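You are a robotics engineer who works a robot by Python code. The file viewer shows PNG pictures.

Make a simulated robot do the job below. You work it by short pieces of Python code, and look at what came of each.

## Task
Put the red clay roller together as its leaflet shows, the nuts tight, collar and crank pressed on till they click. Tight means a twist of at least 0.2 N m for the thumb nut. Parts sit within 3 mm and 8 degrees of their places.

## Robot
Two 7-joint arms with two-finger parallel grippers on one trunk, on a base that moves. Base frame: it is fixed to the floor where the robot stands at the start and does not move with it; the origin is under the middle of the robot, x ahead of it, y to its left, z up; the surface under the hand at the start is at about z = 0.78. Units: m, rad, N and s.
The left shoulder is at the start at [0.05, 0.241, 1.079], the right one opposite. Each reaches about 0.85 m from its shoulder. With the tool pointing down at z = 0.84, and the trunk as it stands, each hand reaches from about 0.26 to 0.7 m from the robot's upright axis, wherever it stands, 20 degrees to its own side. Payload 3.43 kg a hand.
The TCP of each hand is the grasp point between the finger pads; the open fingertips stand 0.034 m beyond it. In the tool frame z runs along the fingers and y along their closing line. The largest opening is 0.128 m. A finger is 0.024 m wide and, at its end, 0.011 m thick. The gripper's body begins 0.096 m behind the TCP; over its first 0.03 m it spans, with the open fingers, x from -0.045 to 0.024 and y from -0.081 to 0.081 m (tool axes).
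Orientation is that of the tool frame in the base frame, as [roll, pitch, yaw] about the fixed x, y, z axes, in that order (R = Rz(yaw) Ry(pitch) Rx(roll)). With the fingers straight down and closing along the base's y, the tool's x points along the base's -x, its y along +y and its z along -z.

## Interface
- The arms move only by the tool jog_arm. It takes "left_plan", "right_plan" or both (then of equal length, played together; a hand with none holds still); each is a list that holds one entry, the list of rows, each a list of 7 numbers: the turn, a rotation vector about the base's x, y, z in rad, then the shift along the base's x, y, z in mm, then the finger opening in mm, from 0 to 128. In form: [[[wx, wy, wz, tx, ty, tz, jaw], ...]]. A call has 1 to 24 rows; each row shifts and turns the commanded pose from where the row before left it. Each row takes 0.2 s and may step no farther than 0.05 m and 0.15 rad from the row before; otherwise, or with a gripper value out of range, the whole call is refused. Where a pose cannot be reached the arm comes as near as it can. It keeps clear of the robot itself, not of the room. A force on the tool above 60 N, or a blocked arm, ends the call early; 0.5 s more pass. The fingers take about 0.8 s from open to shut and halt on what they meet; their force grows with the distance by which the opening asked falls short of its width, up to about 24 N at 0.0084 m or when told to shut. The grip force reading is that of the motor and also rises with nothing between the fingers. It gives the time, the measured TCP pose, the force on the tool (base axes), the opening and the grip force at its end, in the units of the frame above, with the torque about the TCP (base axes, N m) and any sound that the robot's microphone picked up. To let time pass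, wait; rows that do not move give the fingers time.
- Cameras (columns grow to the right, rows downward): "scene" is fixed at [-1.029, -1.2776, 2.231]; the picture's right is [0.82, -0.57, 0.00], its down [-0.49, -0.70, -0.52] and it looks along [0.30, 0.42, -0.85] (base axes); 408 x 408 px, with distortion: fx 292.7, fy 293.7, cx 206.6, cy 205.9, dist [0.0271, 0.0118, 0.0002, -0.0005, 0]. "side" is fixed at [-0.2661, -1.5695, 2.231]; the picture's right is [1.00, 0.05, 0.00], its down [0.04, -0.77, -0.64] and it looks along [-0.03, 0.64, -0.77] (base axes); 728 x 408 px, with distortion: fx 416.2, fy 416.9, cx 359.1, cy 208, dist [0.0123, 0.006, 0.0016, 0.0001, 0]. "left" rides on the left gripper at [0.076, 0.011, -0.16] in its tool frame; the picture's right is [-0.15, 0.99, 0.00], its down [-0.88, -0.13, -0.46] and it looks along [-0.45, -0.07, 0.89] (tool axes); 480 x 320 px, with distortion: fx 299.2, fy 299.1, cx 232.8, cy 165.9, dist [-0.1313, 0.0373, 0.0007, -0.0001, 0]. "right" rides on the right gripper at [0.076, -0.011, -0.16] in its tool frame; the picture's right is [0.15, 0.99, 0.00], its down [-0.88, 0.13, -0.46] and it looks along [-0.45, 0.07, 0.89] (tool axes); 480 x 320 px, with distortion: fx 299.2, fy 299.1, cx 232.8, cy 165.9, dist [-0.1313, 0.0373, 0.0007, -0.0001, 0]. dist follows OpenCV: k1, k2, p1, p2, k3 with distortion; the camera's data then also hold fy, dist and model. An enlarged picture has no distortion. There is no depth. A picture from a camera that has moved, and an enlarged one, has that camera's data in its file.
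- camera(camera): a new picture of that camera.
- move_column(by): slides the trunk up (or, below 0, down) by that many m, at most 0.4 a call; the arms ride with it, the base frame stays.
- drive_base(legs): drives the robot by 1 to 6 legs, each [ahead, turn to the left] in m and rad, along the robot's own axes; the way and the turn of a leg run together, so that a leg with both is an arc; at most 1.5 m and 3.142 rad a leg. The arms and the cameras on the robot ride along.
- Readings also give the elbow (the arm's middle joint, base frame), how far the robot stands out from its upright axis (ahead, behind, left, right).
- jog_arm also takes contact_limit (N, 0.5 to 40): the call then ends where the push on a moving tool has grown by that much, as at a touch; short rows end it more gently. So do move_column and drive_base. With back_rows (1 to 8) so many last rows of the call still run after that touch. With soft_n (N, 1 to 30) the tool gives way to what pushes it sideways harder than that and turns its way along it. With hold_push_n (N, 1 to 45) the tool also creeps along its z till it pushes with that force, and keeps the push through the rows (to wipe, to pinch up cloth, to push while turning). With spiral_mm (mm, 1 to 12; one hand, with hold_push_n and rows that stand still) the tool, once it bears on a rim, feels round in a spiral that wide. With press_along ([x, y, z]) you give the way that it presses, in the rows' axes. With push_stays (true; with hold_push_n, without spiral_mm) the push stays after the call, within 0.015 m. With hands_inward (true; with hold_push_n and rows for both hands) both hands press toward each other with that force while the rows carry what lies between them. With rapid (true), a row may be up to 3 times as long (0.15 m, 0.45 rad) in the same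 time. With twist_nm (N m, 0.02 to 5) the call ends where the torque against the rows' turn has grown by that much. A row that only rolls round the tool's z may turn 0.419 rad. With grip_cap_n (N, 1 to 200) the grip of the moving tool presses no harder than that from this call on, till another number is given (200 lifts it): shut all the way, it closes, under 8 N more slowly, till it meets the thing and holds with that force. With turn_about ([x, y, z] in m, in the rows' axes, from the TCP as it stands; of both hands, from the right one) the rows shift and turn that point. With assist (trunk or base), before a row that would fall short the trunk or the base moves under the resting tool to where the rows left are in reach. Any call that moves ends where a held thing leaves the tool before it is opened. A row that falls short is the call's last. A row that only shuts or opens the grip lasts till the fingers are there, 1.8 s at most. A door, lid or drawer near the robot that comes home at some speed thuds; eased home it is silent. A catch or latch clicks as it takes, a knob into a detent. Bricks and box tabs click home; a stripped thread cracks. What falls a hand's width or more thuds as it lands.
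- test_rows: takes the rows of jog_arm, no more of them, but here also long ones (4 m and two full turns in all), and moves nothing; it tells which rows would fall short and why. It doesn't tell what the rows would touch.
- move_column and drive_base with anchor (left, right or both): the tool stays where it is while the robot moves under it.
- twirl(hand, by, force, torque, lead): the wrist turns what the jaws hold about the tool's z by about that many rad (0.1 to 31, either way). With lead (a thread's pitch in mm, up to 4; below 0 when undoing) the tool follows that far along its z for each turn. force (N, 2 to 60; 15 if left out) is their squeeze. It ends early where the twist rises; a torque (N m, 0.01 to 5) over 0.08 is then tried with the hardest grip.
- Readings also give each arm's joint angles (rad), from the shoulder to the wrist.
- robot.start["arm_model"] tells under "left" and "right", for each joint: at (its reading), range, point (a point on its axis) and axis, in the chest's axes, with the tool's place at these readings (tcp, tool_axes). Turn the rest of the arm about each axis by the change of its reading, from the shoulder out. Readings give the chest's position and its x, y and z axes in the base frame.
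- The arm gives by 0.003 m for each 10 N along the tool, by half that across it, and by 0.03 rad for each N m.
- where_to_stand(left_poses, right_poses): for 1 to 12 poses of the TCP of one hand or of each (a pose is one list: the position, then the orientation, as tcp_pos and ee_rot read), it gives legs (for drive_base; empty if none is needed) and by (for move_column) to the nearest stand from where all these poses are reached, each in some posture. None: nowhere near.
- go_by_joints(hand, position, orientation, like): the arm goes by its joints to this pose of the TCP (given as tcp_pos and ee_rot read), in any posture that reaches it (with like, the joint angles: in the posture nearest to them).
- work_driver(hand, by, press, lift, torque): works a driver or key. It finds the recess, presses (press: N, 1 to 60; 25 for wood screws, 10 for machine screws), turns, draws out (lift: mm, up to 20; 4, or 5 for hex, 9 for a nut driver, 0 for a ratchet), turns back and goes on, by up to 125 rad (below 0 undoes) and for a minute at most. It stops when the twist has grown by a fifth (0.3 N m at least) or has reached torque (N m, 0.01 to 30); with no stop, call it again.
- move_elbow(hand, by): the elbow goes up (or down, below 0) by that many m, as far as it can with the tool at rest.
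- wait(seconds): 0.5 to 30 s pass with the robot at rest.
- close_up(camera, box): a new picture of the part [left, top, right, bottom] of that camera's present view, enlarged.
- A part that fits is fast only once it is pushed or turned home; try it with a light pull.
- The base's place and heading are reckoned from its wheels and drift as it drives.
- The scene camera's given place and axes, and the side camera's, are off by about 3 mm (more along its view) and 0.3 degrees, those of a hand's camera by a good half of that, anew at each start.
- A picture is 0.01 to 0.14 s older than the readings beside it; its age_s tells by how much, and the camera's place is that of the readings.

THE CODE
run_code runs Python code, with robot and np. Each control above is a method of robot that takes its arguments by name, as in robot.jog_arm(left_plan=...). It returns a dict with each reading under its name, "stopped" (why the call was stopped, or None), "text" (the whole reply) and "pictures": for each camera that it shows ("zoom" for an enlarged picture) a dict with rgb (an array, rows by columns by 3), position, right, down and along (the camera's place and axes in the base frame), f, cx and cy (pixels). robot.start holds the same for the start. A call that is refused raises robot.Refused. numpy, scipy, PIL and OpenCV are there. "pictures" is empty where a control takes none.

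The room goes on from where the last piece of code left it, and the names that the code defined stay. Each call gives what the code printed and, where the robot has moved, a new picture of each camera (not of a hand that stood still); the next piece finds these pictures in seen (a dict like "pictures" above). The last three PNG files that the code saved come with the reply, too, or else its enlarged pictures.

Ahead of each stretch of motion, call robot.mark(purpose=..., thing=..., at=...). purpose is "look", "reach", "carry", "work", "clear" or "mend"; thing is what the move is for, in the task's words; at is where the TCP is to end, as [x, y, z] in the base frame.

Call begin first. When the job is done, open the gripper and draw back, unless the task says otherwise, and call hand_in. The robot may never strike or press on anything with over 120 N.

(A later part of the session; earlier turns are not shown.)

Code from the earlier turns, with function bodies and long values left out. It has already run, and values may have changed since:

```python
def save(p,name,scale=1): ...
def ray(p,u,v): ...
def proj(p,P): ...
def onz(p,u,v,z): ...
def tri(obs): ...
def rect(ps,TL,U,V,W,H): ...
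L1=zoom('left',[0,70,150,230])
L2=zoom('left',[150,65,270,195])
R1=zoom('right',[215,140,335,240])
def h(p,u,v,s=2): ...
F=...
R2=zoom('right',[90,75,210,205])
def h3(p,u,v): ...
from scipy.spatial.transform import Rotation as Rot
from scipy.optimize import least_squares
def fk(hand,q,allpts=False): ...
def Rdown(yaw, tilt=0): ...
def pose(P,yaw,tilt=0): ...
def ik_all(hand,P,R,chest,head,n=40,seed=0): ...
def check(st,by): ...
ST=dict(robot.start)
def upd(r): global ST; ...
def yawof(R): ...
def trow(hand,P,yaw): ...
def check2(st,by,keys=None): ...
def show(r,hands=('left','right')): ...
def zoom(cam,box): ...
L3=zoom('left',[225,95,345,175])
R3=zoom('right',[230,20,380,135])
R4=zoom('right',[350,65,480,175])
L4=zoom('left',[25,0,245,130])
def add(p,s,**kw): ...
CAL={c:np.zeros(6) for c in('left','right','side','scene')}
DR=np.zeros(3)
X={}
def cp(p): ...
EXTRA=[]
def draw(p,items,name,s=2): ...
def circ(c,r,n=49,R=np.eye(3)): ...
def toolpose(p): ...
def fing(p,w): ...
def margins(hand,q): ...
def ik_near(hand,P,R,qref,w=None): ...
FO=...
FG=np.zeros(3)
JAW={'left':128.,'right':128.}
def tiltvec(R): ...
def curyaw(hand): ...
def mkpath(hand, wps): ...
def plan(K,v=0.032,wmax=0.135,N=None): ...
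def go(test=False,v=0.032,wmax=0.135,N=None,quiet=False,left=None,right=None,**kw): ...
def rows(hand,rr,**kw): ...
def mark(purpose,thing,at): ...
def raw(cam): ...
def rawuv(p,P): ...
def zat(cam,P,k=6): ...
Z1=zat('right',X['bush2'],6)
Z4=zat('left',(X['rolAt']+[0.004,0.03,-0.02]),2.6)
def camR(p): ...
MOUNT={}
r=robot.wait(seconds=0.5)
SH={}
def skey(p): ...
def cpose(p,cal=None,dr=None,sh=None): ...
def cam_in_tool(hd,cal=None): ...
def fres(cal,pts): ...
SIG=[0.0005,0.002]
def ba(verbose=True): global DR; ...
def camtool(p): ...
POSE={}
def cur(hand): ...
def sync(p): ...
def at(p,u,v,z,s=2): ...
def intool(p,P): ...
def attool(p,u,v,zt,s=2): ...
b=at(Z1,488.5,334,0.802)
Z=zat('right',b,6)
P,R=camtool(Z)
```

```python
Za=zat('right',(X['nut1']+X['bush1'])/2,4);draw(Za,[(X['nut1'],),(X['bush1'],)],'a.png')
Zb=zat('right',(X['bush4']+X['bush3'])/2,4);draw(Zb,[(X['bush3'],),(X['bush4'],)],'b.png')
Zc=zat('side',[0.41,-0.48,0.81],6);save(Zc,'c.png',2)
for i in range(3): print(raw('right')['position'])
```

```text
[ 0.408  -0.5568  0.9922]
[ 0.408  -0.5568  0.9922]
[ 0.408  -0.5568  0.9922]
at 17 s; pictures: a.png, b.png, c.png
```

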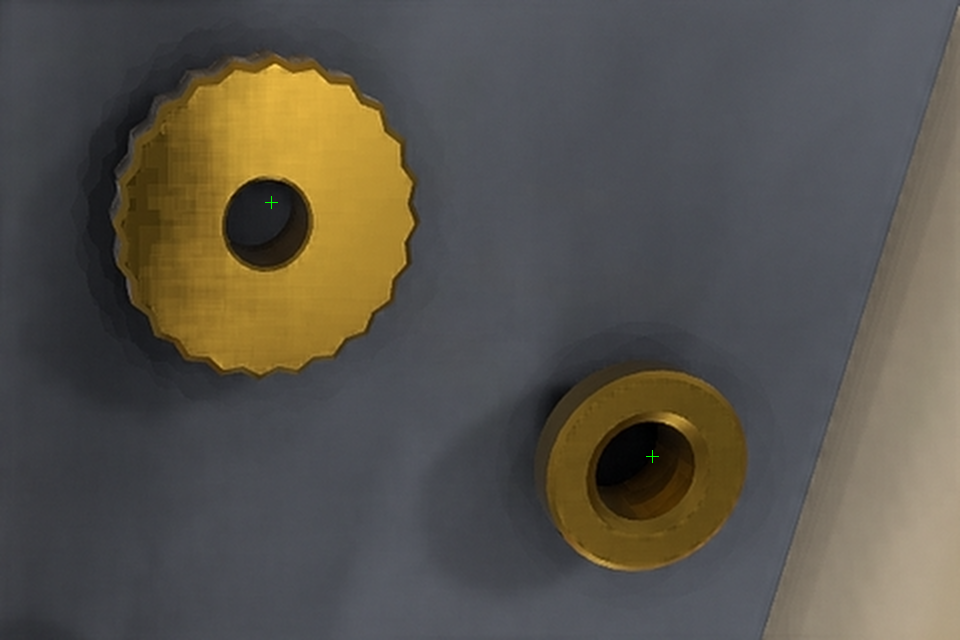

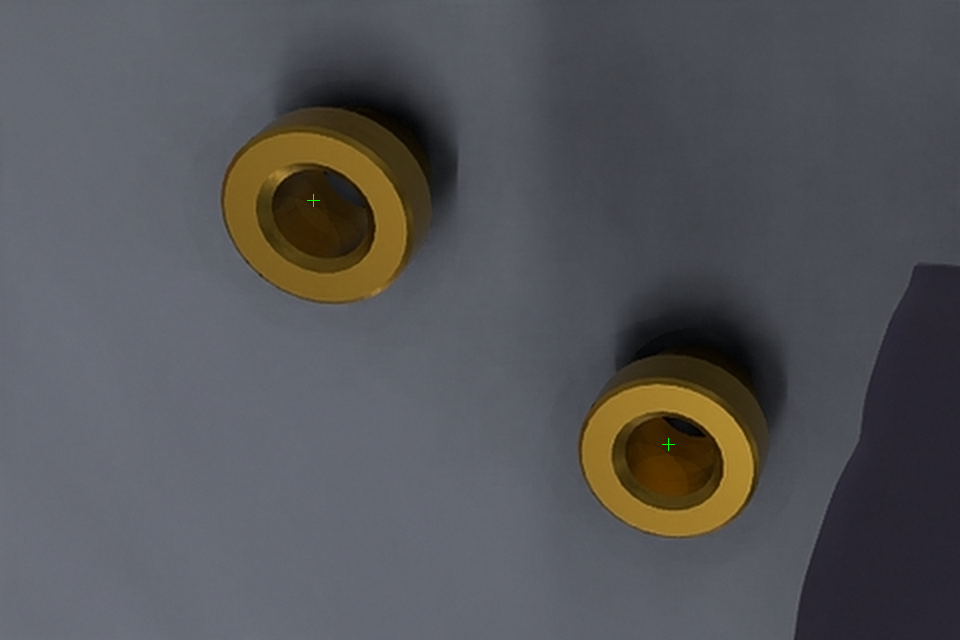

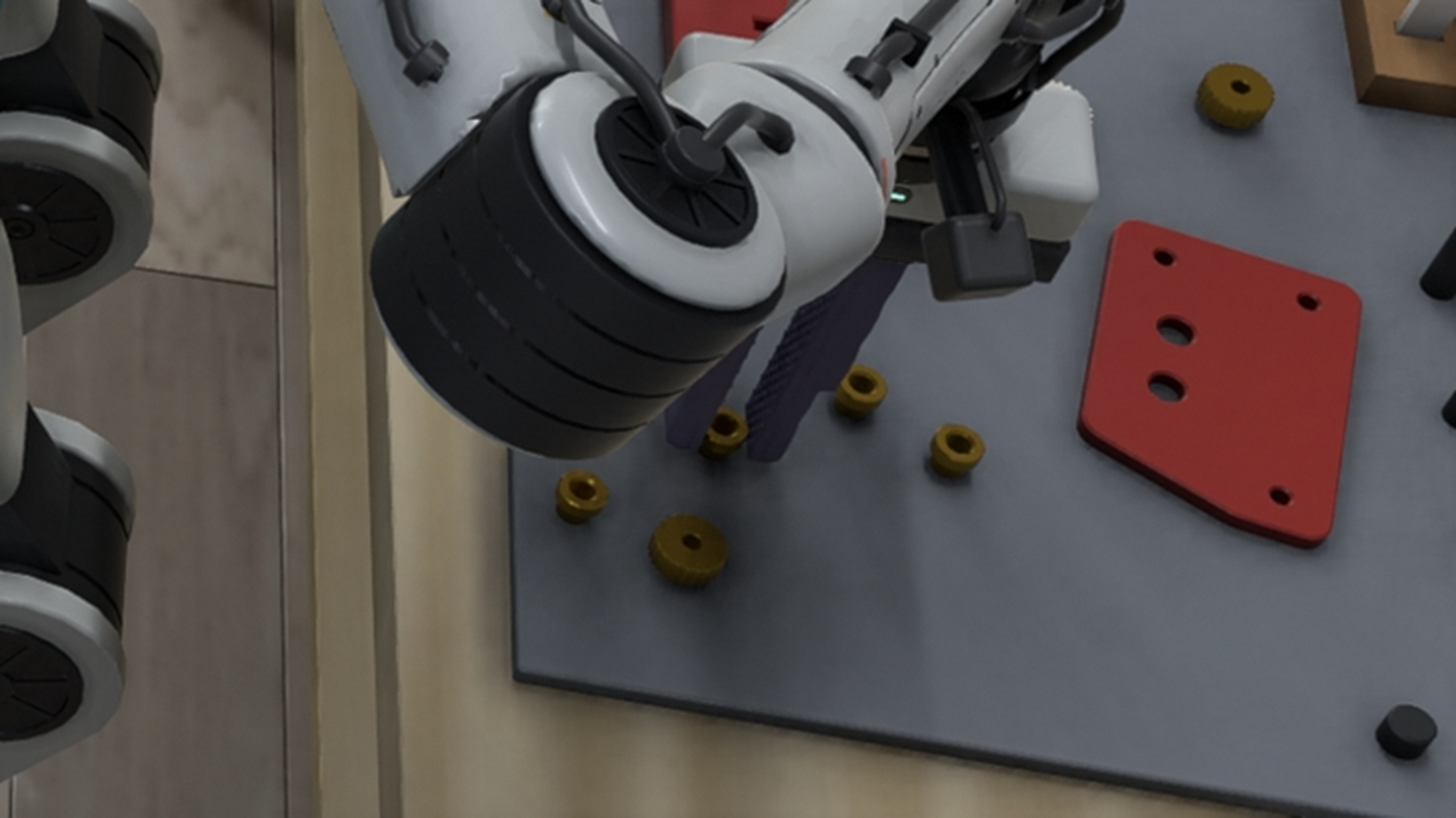

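```python
add(Za,2,nut1=(268,223),bush1=(647,473));add(Zb,2,bush4=(315.5,218),bush3=(667.5,461))
SIG[:]=[0.0007,0.002]
D=ba(['bush1','bush3','bush4','nut1','holeA','holeB'])
for p in (L1,R1,L3,R3,Z4,Z1,Za):
    P,R=camtool(p);print(skey(p),SH[skey(p)]*1000,'read-true',(p['tcp']-P)*1000,Rot.from_matrix(p['R']@R.T).as_rotvec()*1000,P)
print(intool(Z,at(Z,472,349,X['bush3'][2])))
```

```text
holeA [ 0.4834 -0.325   0.8051] sd [0.5 0.6 1.2] worst ('le0', [0.07, 0.4])
holeB [ 0.4878 -0.2978  0.8052] sd [0.5 0.6 1.2] worst ('le0', [0.02, 0.47])
bush1 [ 0.355  -0.5119  0.8022] sd [0.5 0.5 1.1] worst ('si0', [0.16, -0.27])
bush3 [ 0.4623 -0.4597  0.8023] sd [0.5 0.6 1.2] worst ('ri0', [-0.12, 0.36])
bush4 [ 0.4906 -0.4843  0.8023] sd [0.5 0.5 1.2] worst ('ri0', [0.08, 0.45])
nut1 [ 0.3882 -0.5325  0.8034] sd [0.5 0.5 1.2] worst ('sc0', [0.2, 0.05])
left [ 0.5407 -0.7188 -0.1142 -0.5763 -0.2422  0.7582] sd [0.4 0.4 0.9 1.6 1.7 1. ]
right [-0.4923  0.8769  1.066   0.2857 -0.6053  0.3635] sd [0.4 0.5 0.9 1.8 1.7 1. ]
rms 0.4030121829360381 cost 24.5618847197304
('left', 0) [ 0.0556 -0.0602 -0.1327 -0.1034  0.6929 -0.8043] read-true [-0.482  -0.6088  0.5704] [-1.3477 -0.2172 -0.7015] [ 0.439  -0.0474  1.0886]
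('right', 0) [-0.1458 -0.012   0.3263 -1.1867 -0.307   1.9088] read-true [-1.1916 -0.6787 -0.0823] [1.945  0.642  0.1071] [ 0.3204 -0.3949  1.0153]
('left', 7.3) [ 0.0607  0.3126  1.1472 -0.0516 -1.4435  0.8569] read-true [-0.3918 -0.4463 -0.9878] [-0.1008  2.0461  1.933 ] [ 0.5859 -0.2666  1.1681]
('right', 7.3) [ 0.2639  0.1582 -0.4052  1.0086  0.1169 -1.4056] read-true [-0.0667  0.3257  0.2837] [ 0.1292  0.1909 -0.1612] [ 0.4081 -0.5885  1.0942]
('left', 14.7) [-0.4163  0.2009  0.0759  0.7643  1.066  -0.4558] read-true [-0.5483  0.1965 -0.5983] [ 0.4605  0.3748 -0.0716] [ 0.7278 -0.1184  1.0419]
('right', 14.7) [ 0.1333  0.0414 -0.8195 -0.2891 -0.1595 -0.0837] read-true [-0.0956 -0.0924  0.2867] [ 0.8811 -1.7094 -0.4104] [ 0.4092 -0.4807  0.8619]
('right', 17.3) [-0.0649 -0.8518  0.0006 -1.3122  0.3034 -0.7916] read-true [-0.7824 -0.5258  2.1134] [ 2.6892 -0.392  -0.693 ] [ 0.4094 -0.4801  0.8326]
[0.0014 0.0001 0.0302]
at 17 s; pictures: none, as the robot has not moved
```

```python
sync(Z)
U=X['holeB']-X['holeA'];U[2]=0;U/=np.linalg.norm(U);V=np.array([U[1],-U[0],0]);EZ=np.array([0,0,1.]);print(U,np.degrees(np.arctan2(U[1],U[0])))
def Pz(P,z): return np.array([P[0],P[1],z])
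hA=X['holeA'];off=np.array([0.0014,0.0001,0])
tgt=Pz(hA,0.861)-Rdown(81)@off
p0=cur('right')[0]
mark('carry','first bush',Pz(tgt,0.836))
W=dict(right=[(Pz(p0+[0.004,0.002,0],0.862),81,0),(Pz(hA-0.085*U+0.03*V,0.89),81),(Pz(hA-0.035*U+0.058*V,0.89),81),(Pz(hA-0.002*U+0.035*V,0.885),81),(Pz(tgt+0.003*V,0.873),81),(tgt,81)])
if go(test=True,v=0.025,**W): go(v=0.025,**W)
Z=zat('right',hA,6);P,R=camtool(Z);print(P,R[:,2]);draw(Z,[(circ(hA,.007),),(hA,),(P+R@[0.0014,0.0001,0.0302],(255,0,0))],'a.png')
Zw=zat('right',hA,2);draw(Zw,[(X[k],) for k in('holeA','holeB','rod1t','rod2t','gear1')],'b.png',3)
```

```text
[0.157  0.9876 0.    ] 80.96949974543722
14 rows: every row is in reach
t 20.6 stopped None
right [ 0.4827 -0.3251  0.8611] yaw 81.05 z [-0.0019 -0.0017 -1.    ] F [0.9, 0.5, -0.5] T [0.02, -0.01, 0.0] w 0.0158 g 23.9 q [1.656, 0.641, -1.876, 2.152, 1.491, -1.323, -0.077]
  > right joints allow a turn about the tool's z of: [3.142, -2.793]
[ 0.4827 -0.3223  0.8603] [-0.0025 -0.0012 -1.    ]
at 21 s; pictures: scene, right, side, a.png, b.png
```

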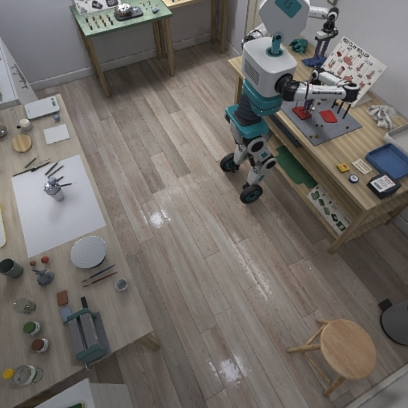

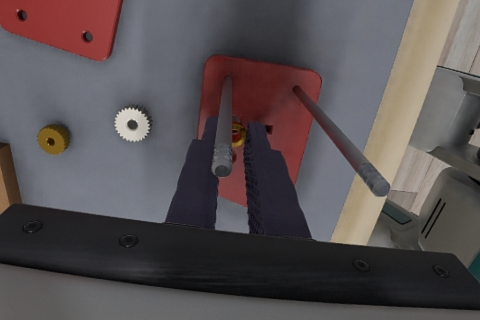

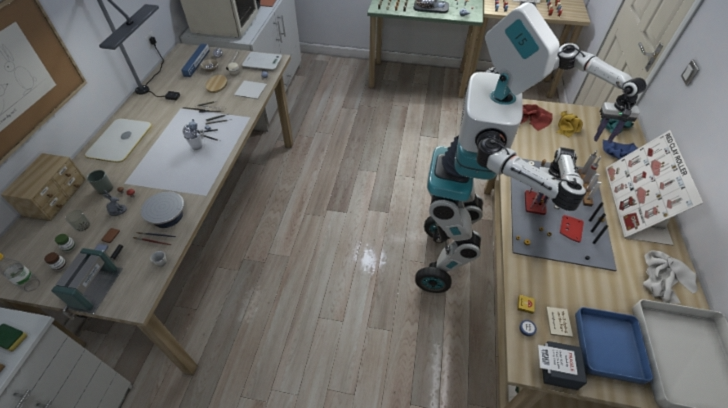

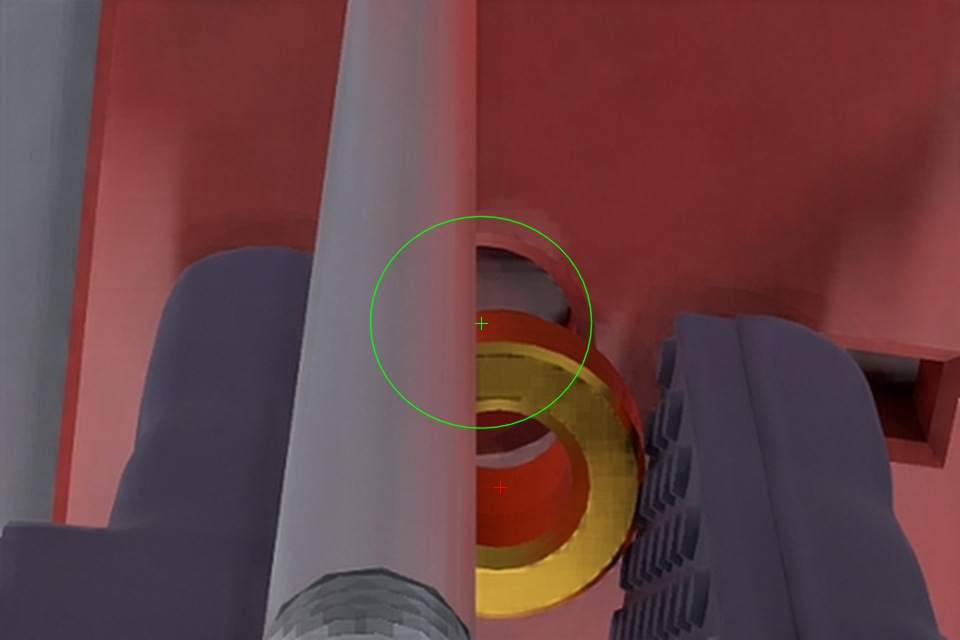

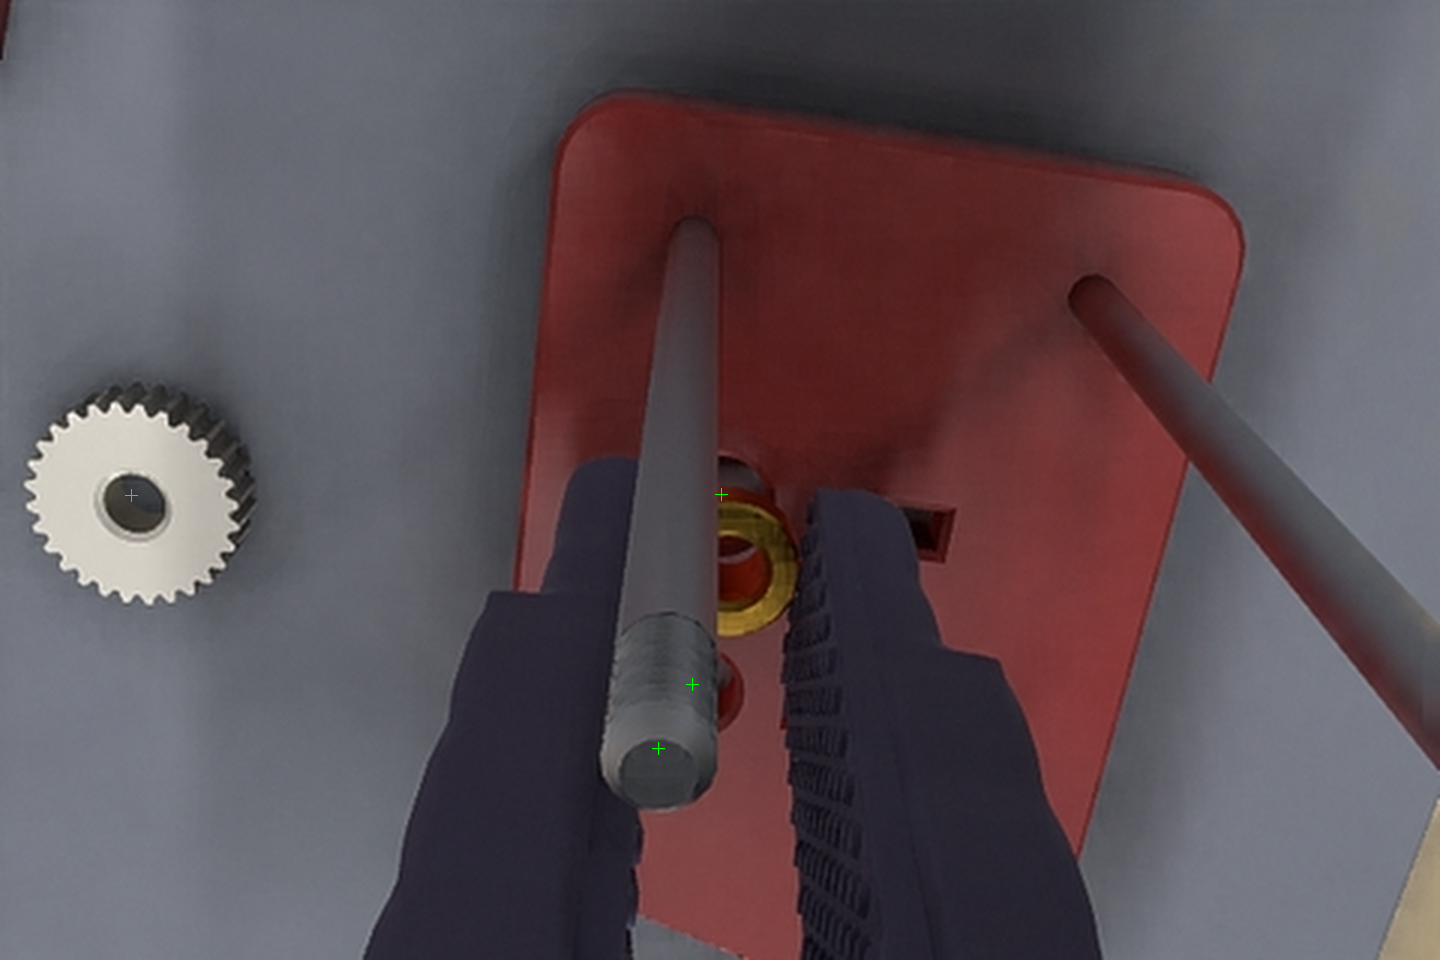

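```python
Za=zat('right',(X['tp1']+X['tp2'])/2,3.5);draw(Za,[(X['tp1'],),(X['tp2'],)],'a.png')
Zb=zat('right',X['rod1t'],6);draw(Zb,[(X['rod1t'],)],'b.png')
Zc=zat('right',(X['nut2']+X['gear1'])/2,3.3);draw(Zc,[(X['nut2'],),(X['gear1'],)],'c.png')
```

```text
at 21 s; pictures: a.png, b.png, c.png
```

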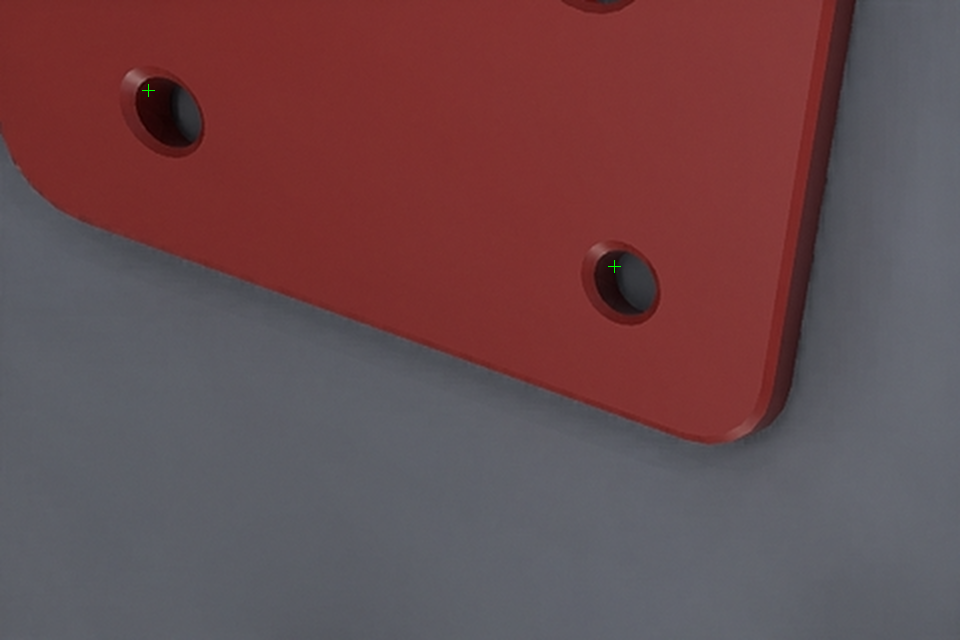

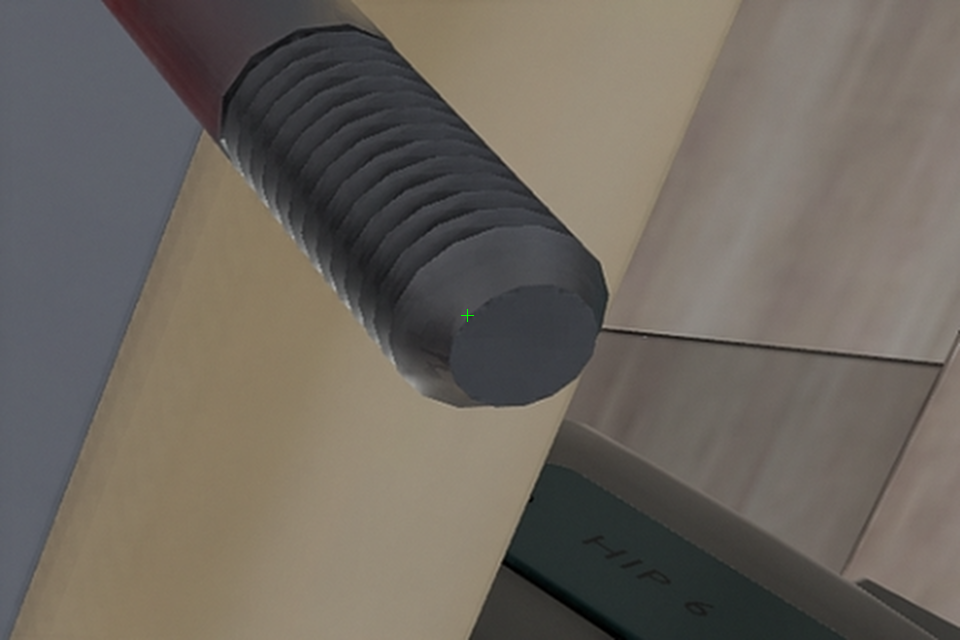

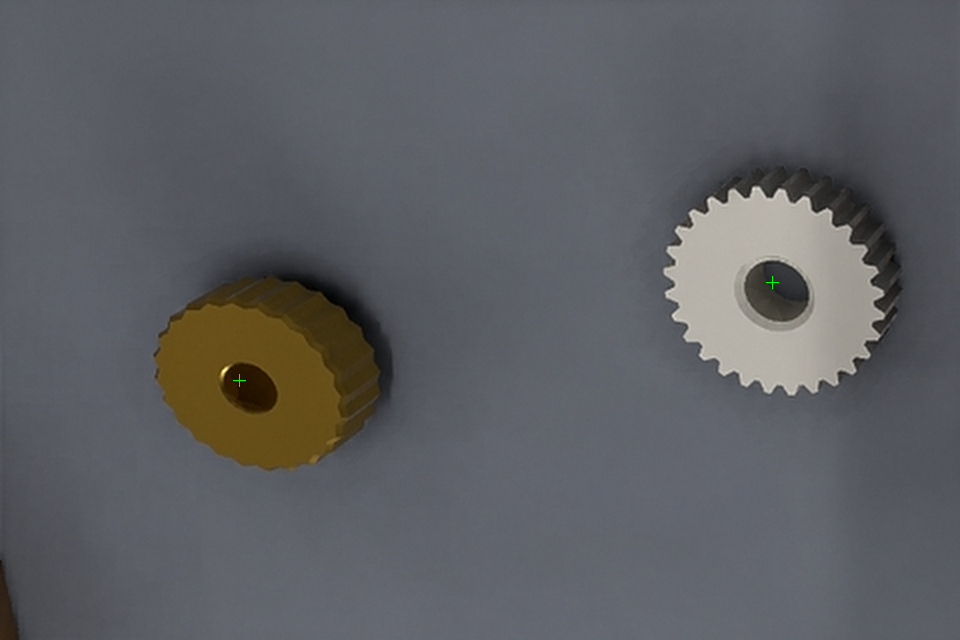

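```python
add(Za,2,tp1=(162,111),tp2=(621,282));add(Zb,2,rod1t=(524,346));add(Zc,2,nut2=(248.5,387.5),gear1=(775,293));add(Zw,3,rod2t=(657,773))
def readdiff(p):
    t,M=MOUNT[p['cam']];R=camR(p)@M.T;P=np.array(p['position'])-R@t
    return p['tcp']-P,Rot.from_matrix(p['R']@R.T).as_rotvec(),P-np.array(p['position'])
import inspect
def ba(verbose=True):
    global DR
    keys=[k for k in F if len(F[k])>=2];cams=list(CAL)
    sp={skey(p):p for k in keys for p,u,v in F[k] if p['cam'] in('left','right')}
    shots=sorted(sp);ns=len(shots);o0=27+6*ns;RD=np.array([np.concatenate(readdiff(sp[s])) for s in shots])
    x0=np.r_[np.concatenate([CAL[c] for c in cams]),DR,np.concatenate([SH.get(s,np.zeros(6)) for s in shots]),np.concatenate([X[k] if k in X else tri([(cp(p),u,v) for p,u,v in F[k]])[0] for k in keys])]
    pics={};obs=[]
    for i,k in enumerate(keys):
        for p,u,v in F[k]:
            pics.setdefault(id(p),(len(pics),p));obs.append((i,pics[id(p)][0],(u-p['cx'])/p['f'],(v-p['cy'])/p['f'],p['f']))
    obs=np.array(obs);ii=obs[:,0].astype(int);jj=obs[:,1].astype(int);pl=[p for _,p in pics.values()]
    def res(x,det=False):
        cal={c:x[6*i:6*i+6] for i,c in enumerate(cams)};dr=x[24:27];S=x[27:o0].reshape(-1,6);sh=dict(zip(shots,S))
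        P=x[o0:].reshape(-1,3);cache={}
        for p in pl:
            if skey(p) not in cache: cache[skey(p)]=cpose(p,cal,dr,sh)
        O=np.array([cache[skey(p)][0] for p in pl]);RR=np.array([cache[skey(p)][1] for p in pl])
        d=np.einsum('nji,nj->ni',RR[jj],P[ii]-O[jj]);e=d[:,:2]-obs[:,2:4]*d[:,2:]
        if det:
            D={}
            for n in range(len(obs)): p=pl[jj[n]];D.setdefault(keys[ii[n]],[]).append((p['cam'][:2]+str(int(p['t'])),np.round(e[n]*1000,2).tolist()))
            return D
        out=[(e/np.hypot(0.6*d[:,2]/obs[:,4],0.0001)[:,None]).ravel()]
        for c in cams:
            s=1 if c in('side','scene') else 0.55
            out+=[cal[c][:3]/(0.003*s),cal[c][3:]/(0.0045*s)]
        out+=[dr/[0.01,0.01,0.02],(S/np.repeat(SIG,3)).ravel(),((S[:,:3]+np.cross(S[:,3:],RD[:,6:])-RD[:,:3])/SIG[0]).ravel(),((S[:,3:]-RD[:,3:6])/SIG[1]).ravel()]
        for fn in EXTRA: out.append(fn(cal,dict(zip(keys,P))))
        return np.concatenate(out)
    s=least_squares(res,x0,x_scale=1e-3,loss='soft_l1',f_scale=2,max_nfev=10)
    for i,c in enumerate(cams): CAL[c]=s.x[6*i:6*i+6]
    for i,c in enumerate(shots): SH[c]=s.x[27+6*i:33+6*i]
    DR=s.x[24:27];D=res(s.x,True);sd=np.sqrt(np.diag(np.linalg.inv(s.jac.T@s.jac)))
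    for i,k in enumerate(keys):
        X[k]=s.x[o0+3*i:o0+3+3*i]
        if verbose is True or (verbose and k in verbose): print(k,X[k],'sd',np.round(sd[o0+3*i:o0+3+3*i]*1000,1),'worst',max(D[k],key=lambda a:np.hypot(*a[1])))
    for i,c in enumerate(cams[:2]): print(c,CAL[c]*1000,'sd',np.round(sd[6*i:6*i+6]*1000,1))
    print('rms',np.sqrt(np.mean(s.fun**2)),'cost',s.cost)
    return D
SIG[:]=[0.0007,0.0015]
D=ba(['holeA','holeB','rod1t','rod2t','rod3t','tp1','tp2','tpA','tpB','tp3','gear1','nut2'])
P,R=camtool(Z);print(P,R[:,2],SH[skey(Z)]*1000);print('hole in tool',intool(Z,X['holeA']),'bush',attool(Z,497,483,0.0302))
draw(Z,[(circ(X['holeA'],.0068),),(circ(X['holeA']-[0,0,.001],.0058),),(circ(P+R@[0.0014,0.0001,0.0302],.008),(0,255,255))],'a.png')
```

```text
holeA [ 0.4834 -0.325   0.8051] sd [0.4 0.4 1. ] worst ('le0', [0.05, 0.34])
holeB [ 0.4877 -0.2977  0.8052] sd [0.4 0.4 1. ] worst ('le0', [-0.0, 0.41])
rod2t [ 0.4863 -0.359   0.9444] sd [0.3 0.4 0.9] worst ('si0', [0.5, -0.47])
rod3t [ 0.4522 -0.2589  0.9433] sd [0.4 0.5 1. ] worst ('si0', [-0.13, 0.01])
gear1 [ 0.5629 -0.3236  0.7988] sd [0.4 0.4 1. ] worst ('le0', [0.14, 0.32])
tpA [ 0.583  -0.4249  0.797 ] sd [0.4 0.4 1. ] worst ('sc0', [-0.03, -0.15])
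tpB [ 0.5732 -0.4507  0.797 ] sd [0.4 0.4 1. ] worst ('si0', [0.23, -0.0])
tp2 [ 0.5873 -0.3911  0.7973] sd [0.4 0.4 1.1] worst ('le0', [-0.18, -0.37])
tp3 [ 0.6005 -0.4968  0.7973] sd [0.5 0.5 1.1] worst ('le0', [-0.1, -0.53])
nut2 [ 0.6328 -0.3129  0.8033] sd [0.6 0.5 1.2] worst ('sc0', [-0.54, -0.02])
tp1 [ 0.634  -0.4089  0.7972] sd [0.5 0.4 1.1] worst ('sc0', [-0.8, -0.31])
rod1t [ 0.4367 -0.3509  0.9441] sd [0.3 0.4 0.9] worst ('sc0', [0.68, -0.67])
left [ 0.5249 -0.7211 -0.0443 -0.5211 -0.1567  0.8188] sd [0.3 0.4 0.8 1.3 1.4 0.9]
right [-0.4381  0.8483  1.167   0.2576 -0.8728  0.3253] sd [0.3 0.4 0.8 1.3 1.3 0.8]
rms 0.4992126616846795 cost 44.30698047825988
[ 0.4829 -0.3238  0.8606] [-0.0021 -0.0017 -1.    ] [ 0.0849 -1.4142  0.3672 -0.526  -0.4572 -0.0071]
hole in tool [ 0.001  -0.0008  0.0556] bush [ 0.0016 -0.0001  0.0302]
at 21 s; pictures: a.png
```

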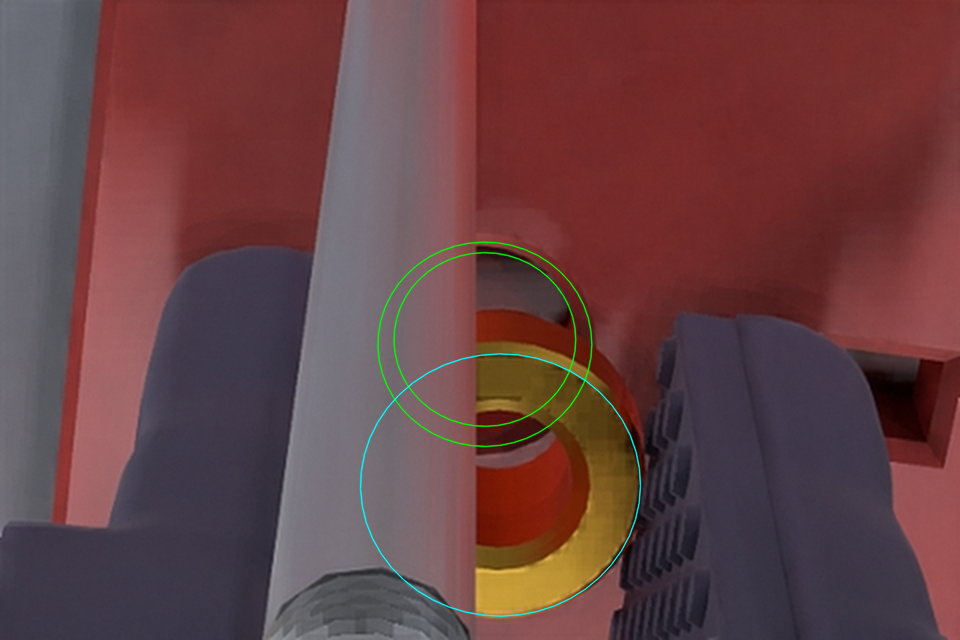

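```python
def down(hand,dxy,dz,lim=5,step=4.,jaw=None,**kw):
    # dxy: base-frame shift (m) made in the first rows; dz: way down (m)
    n=max(2,int(np.ceil(dz*1000/step)));j=JAW[hand] if jaw is None else jaw;m=min(2,n)
    rr=[[0,0,0,dxy[0]*1000/m*(i<m),dxy[1]*1000/m*(i<m),-dz*1000/n,j] for i in range(n)]
    r=rows(hand,rr,contact_limit=lim,**kw);print('cam pose',camtool(raw(hand))[0]);return r
d=R@np.array([-0.0006,-0.0007,0])
down('right',d,0.0235,lim=5,step=3)
Z=zat('right',hA,6);P,R=camtool(Z);draw(Z,[(circ(P+R@[0.0014,0.0001,0.0302],.008),(0,255,255))],'a.png')
Zs=zat('side',hA,6);save(Zs,'b.png',2)
```

```text
t 22.9 stopped stopped in row 8 (right hand): the force on the tool changed by as much as was asked; the commanded pose now lies on the row's line, as far along as the tool got
right [ 0.4837 -0.3234  0.8414] yaw 81.05 z [-0.0019 -0.0017 -1.    ] F [0.2, 0.5, 0.6] T [0.02, -0.01, 0.01] w 0.0158 g 23.7 q [1.613, 0.63, -1.899, 2.131, 1.438, -1.297, -0.073]
  > right joints allow a turn about the tool's z of: [3.142, -2.793]
  > stopped in row 8 (right hand): the force on the tool changed by as much as was asked; the commanded pose now lies on the row's line, as far along as the tool got
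cam pose [ 0.4836 -0.3224  0.8415]
at 23 s; pictures: scene, right, side, a.png, b.png
```

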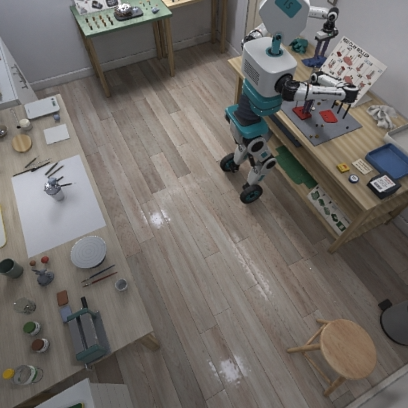

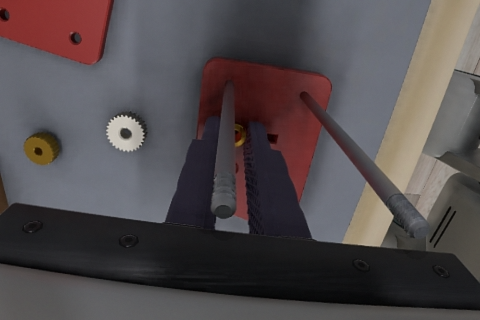

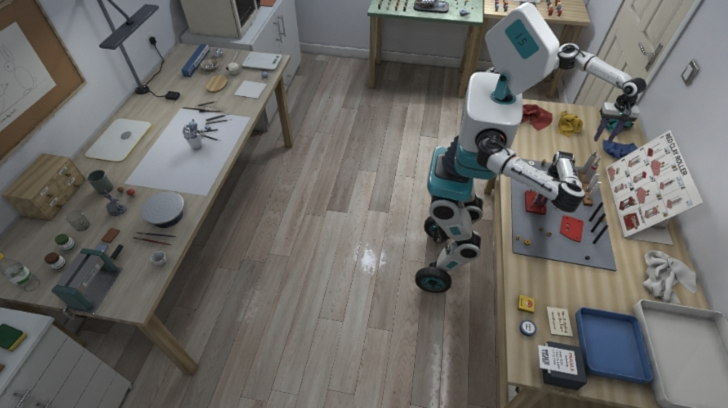

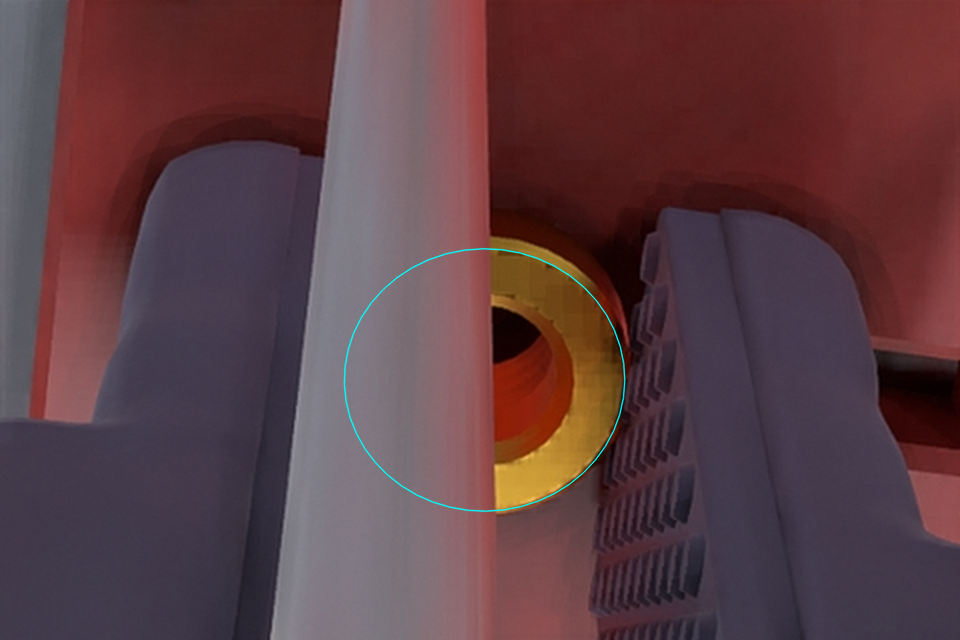

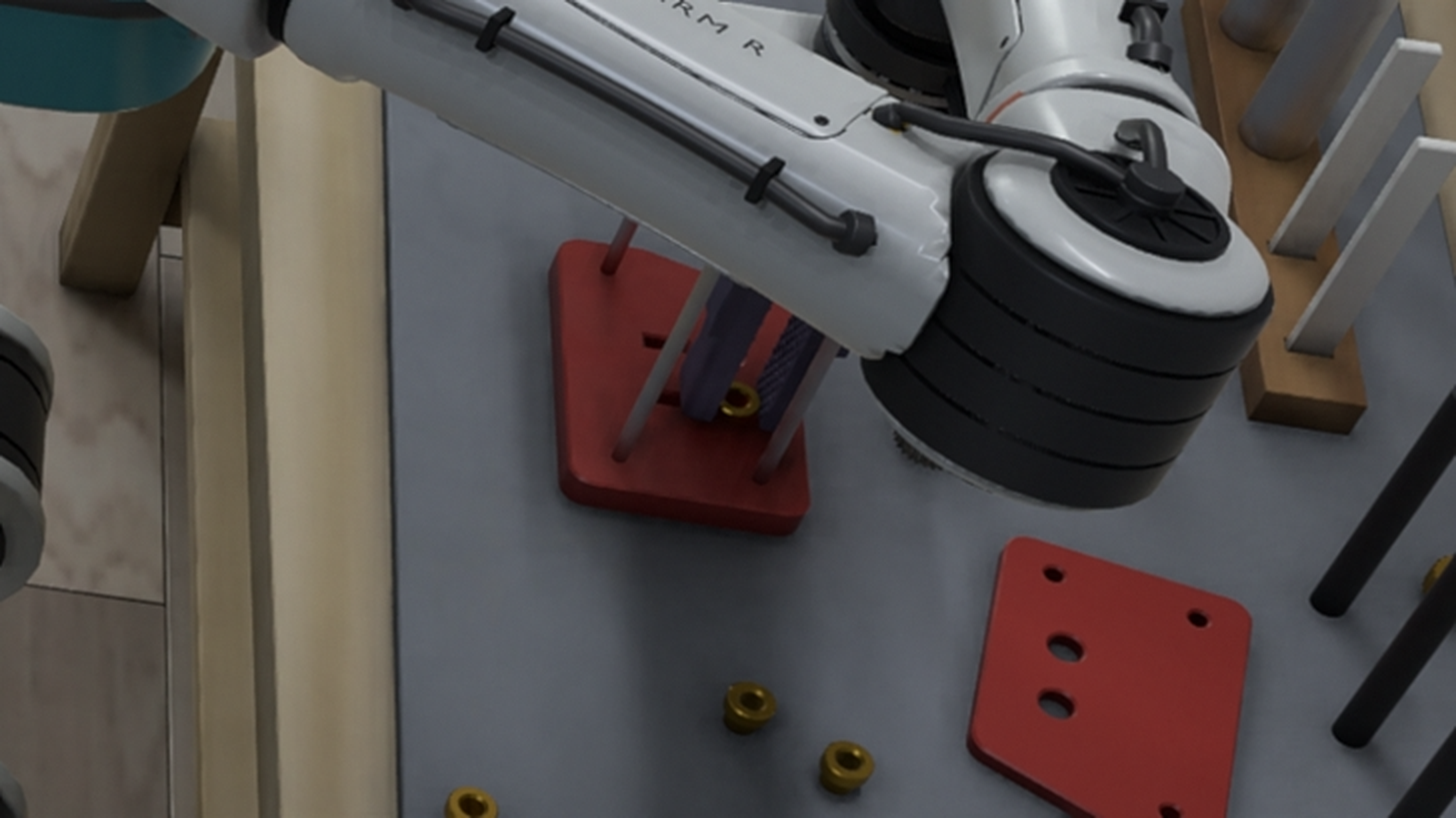

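```python
mark('work','first bush',[0.4837,-0.3234,0.840])
r=rows('right',[[0,0,0,0,0,-1.5,0],[0,0,0,0,0,-1.5,0],[0,0,0,0,0,0,0],[0,0,0,0,0,0,0]])
Z=zat('right',hA,6);P,R=camtool(Z);print(P);draw(Z,[(circ(P+R@[0.0014,0.0001,0.0302],.008),(0,255,255))],'a.png')
```

```text
t 23.8 stopped None
right [ 0.4836 -0.3234  0.8414] yaw 81.05 z [ 0.0006 -0.0001 -1.    ] F [-0.3, 0.5, 7.8] T [-0.01, 0.0, -0.04] w 0.0158 g 24.1 q [1.613, 0.632, -1.899, 2.133, 1.435, -1.297, -0.073]
  > right joints allow a turn about the tool's z of: [3.142, -2.967]
[ 0.4836 -0.3225  0.8416]
at 24 s; pictures: scene, side, a.png
```

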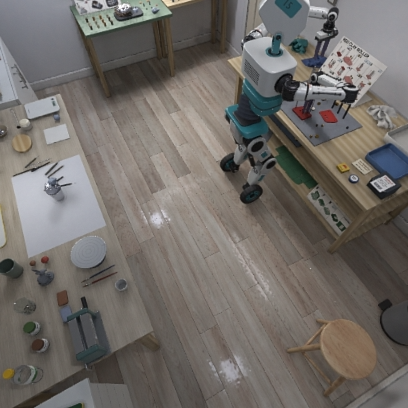

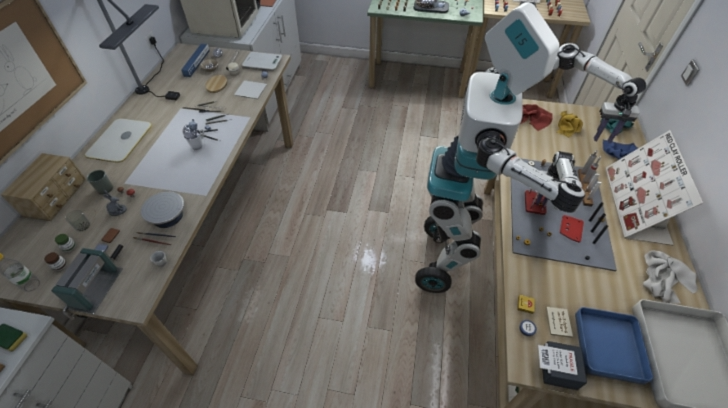

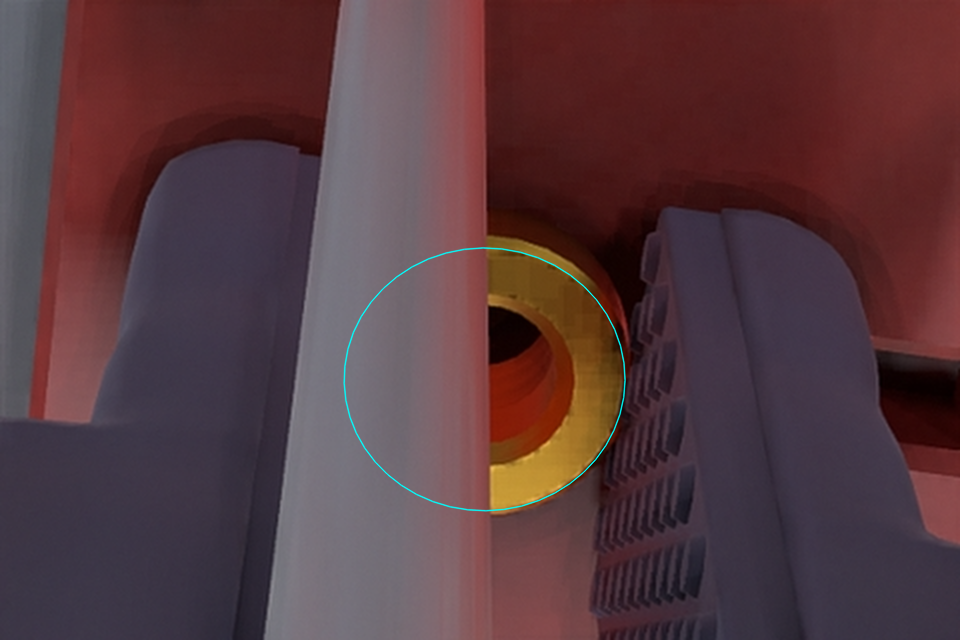

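```python
sync(Z);p0=cur('right')[0];b=X['bush1']
W=dict(right=[(Pz(p0,0.868),81,27),(Pz(hA+0.035*V,0.895),81),(Pz(hA-0.035*U+0.065*V,0.90),75),(Pz(hA-0.105*U+0.035*V,0.90),45),(Pz(b+[0.03,0.005,0],0.885),-15),(Pz(b,0.858),-32,28)])
go(test=True,**W)
for z in(0.858,0.832):print(ik_near('right',Pz(b,z),Rdown(-32),np.array(ST['right_joint angles'])))
print(ik_near('right',Pz(X['holeB'],0.84),Rdown(-90),np.array([1.6,0.6,-1.8,2.1,1.4,-1.3,2.7])))
```

```text
20 rows: every row is in reach
(array([ 1.2196,  1.6038, -1.5158,  2.4989,  1.3388, -1.3861,  1.3019]), np.float64(0.09069778886833035))
(array([ 1.1567,  1.5763, -1.5645,  2.4697,  1.2467, -1.3198,  1.3195]), np.float64(0.055532569715063304))
(array([ 1.091 ,  0.5593, -1.3401,  2.0916,  1.2009, -1.7353,  2.8514]), np.float64(0.020994320329817923))
at 24 s; pictures: scene, side
```

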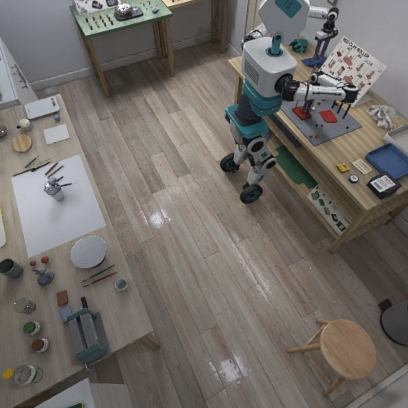

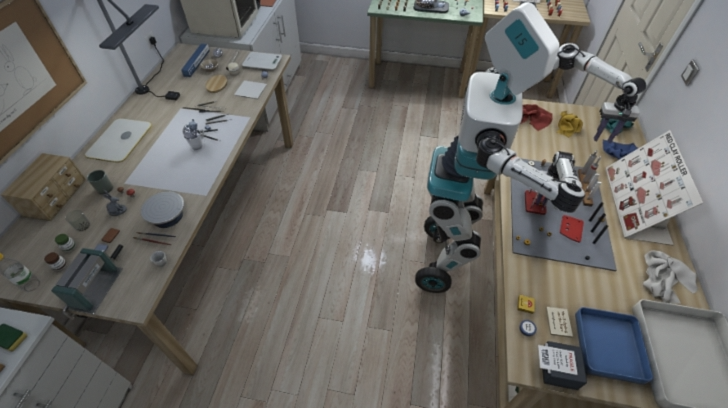

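```python
mark('clear','first bush',Pz(p0,0.891))
rows('right',[[0,0,0,0,0,2,26],[0,0,0,0,0,0.5,26],[0,0,0,0,0,0,26]])
r=robot.move_column(by=0.05);show(r)
Z=zat('right',hA,5);P,R=sync(Z);draw(Z,[(circ(hA+[0,0,.006],.008),(0,255,255))],'a.png')
```

```text
t 24.7 stopped None
right [ 0.4834 -0.3239  0.8395] yaw 81.05 z [ 0.0006 -0.0001 -1.    ] F [0.5, 0.1, 0.4] T [0.05, -0.01, 0.0] w 0.0258 g 0.1 q [1.611, 0.635, -1.901, 2.133, 1.435, -1.297, -0.077]
  > right joints allow a turn about the tool's z of: [3.142, -2.793]
t 25.9 stopped None
left [ 0.7272 -0.1175  1.091 ] yaw 81.28 z [-0.0024  0.0014 -1.    ] F [0.4, -0.3, -0.2] T [0.0, -0.02, 0.03] w 0.046 g 0.1 q [1.943, 0.337, -1.822, 1.178, -1.199, 1.597, -0.747]
right [ 0.4833 -0.3237  0.8897] yaw 81.05 z [ 0.0003 -0.0021 -1.    ] F [-0.6, -0.2, 0.2] T [0.02, -0.01, -0.01] w 0.0258 g 0.1 q [1.606, 0.63, -1.904, 2.129, 1.426, -1.293, -0.072]
at 26 s; pictures: scene, right, left, side, a.png
```

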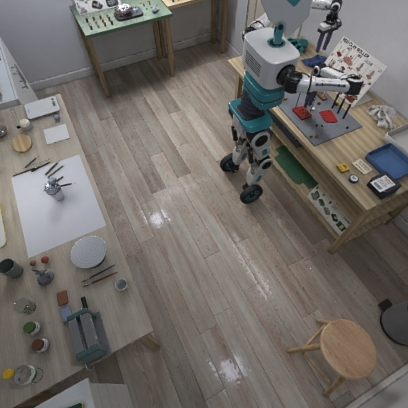

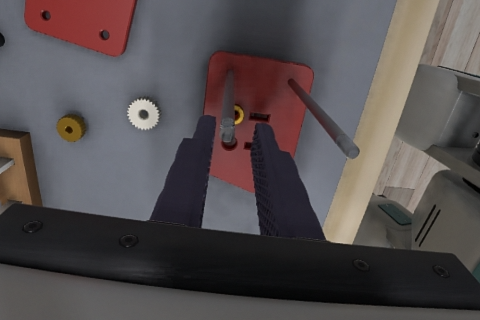

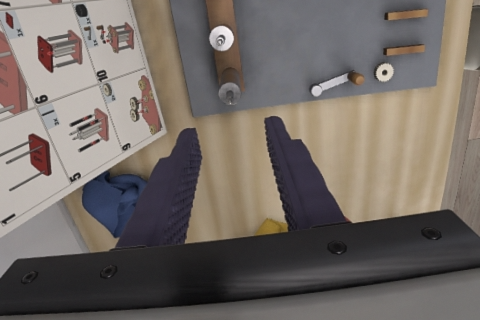

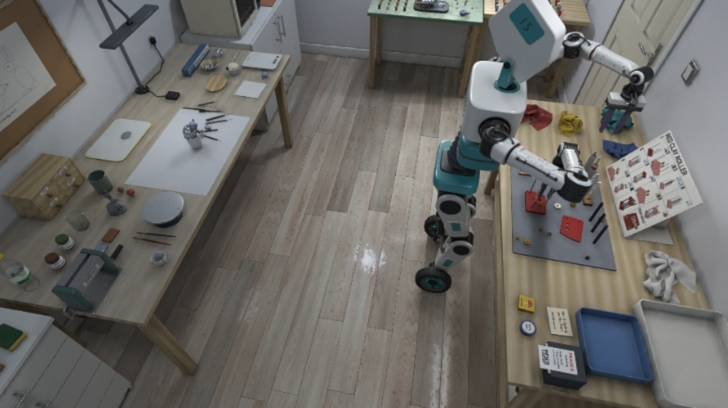

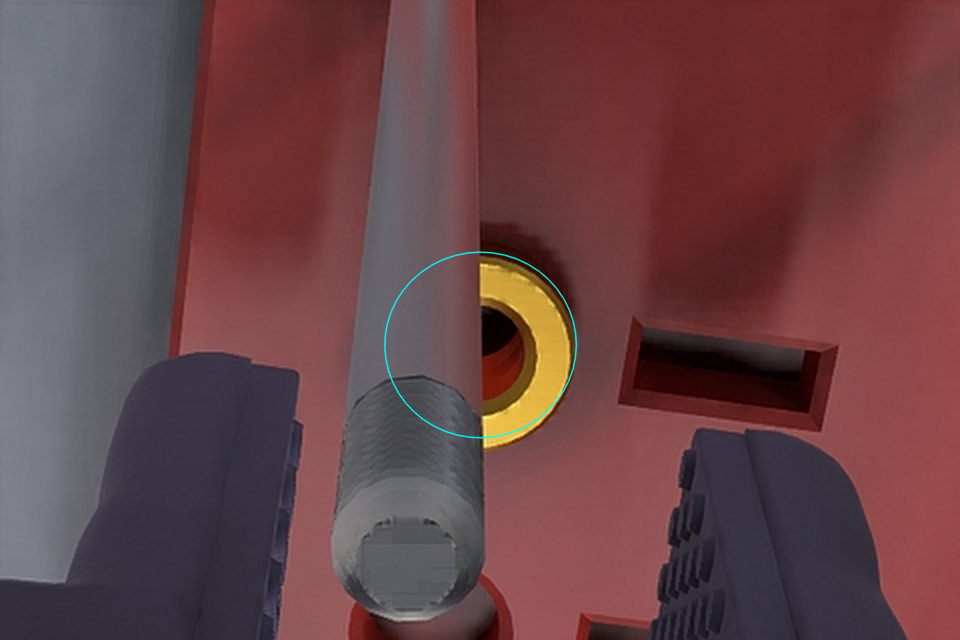

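```python
add(Z,2,slotA=(727.5,374),rod2t=(407,561));add(R1,2,slotA=(421,299),slotB=(532,329.5));add(L4,3,slotA=(1004,97),slotB=(1109,76))
p0=cur('right')[0];b=X['bush1']
mark('reach','second bush',Pz(b,0.8322))
W=dict(right=[(Pz(hA+0.035*V,0.90),81,27),(Pz(hA-0.035*U+0.065*V,0.90),75),(Pz(hA-0.105*U+0.035*V,0.90),45),(Pz(b+[0.03,0.005,0],0.885),-15),(Pz(b,0.856),-32,28)])
if go(test=True,**W): go(**W)
Z=zat('right',b,4);P,R=sync(Z);print(P);draw(Z,[(circ(b,.008),),(b,)],'a.png')
```

```text
19 rows: every row is in reach
t 30.4 stopped None
right [ 0.3531 -0.5114  0.8555] yaw -31.78 z [-0.0014  0.0016 -1.    ] F [1.0, -1.0, 0.8] T [-0.02, 0.02, -0.01] w 0.0281 g 0.1 q [1.464, 1.546, -1.986, 2.436, 1.159, -1.244, 1.339]
  > right joints allow a turn about the tool's z of: [1.571, -4.189]
[ 0.3538 -0.5119  0.8559]
at 30 s; pictures: scene, right, side, a.png
```

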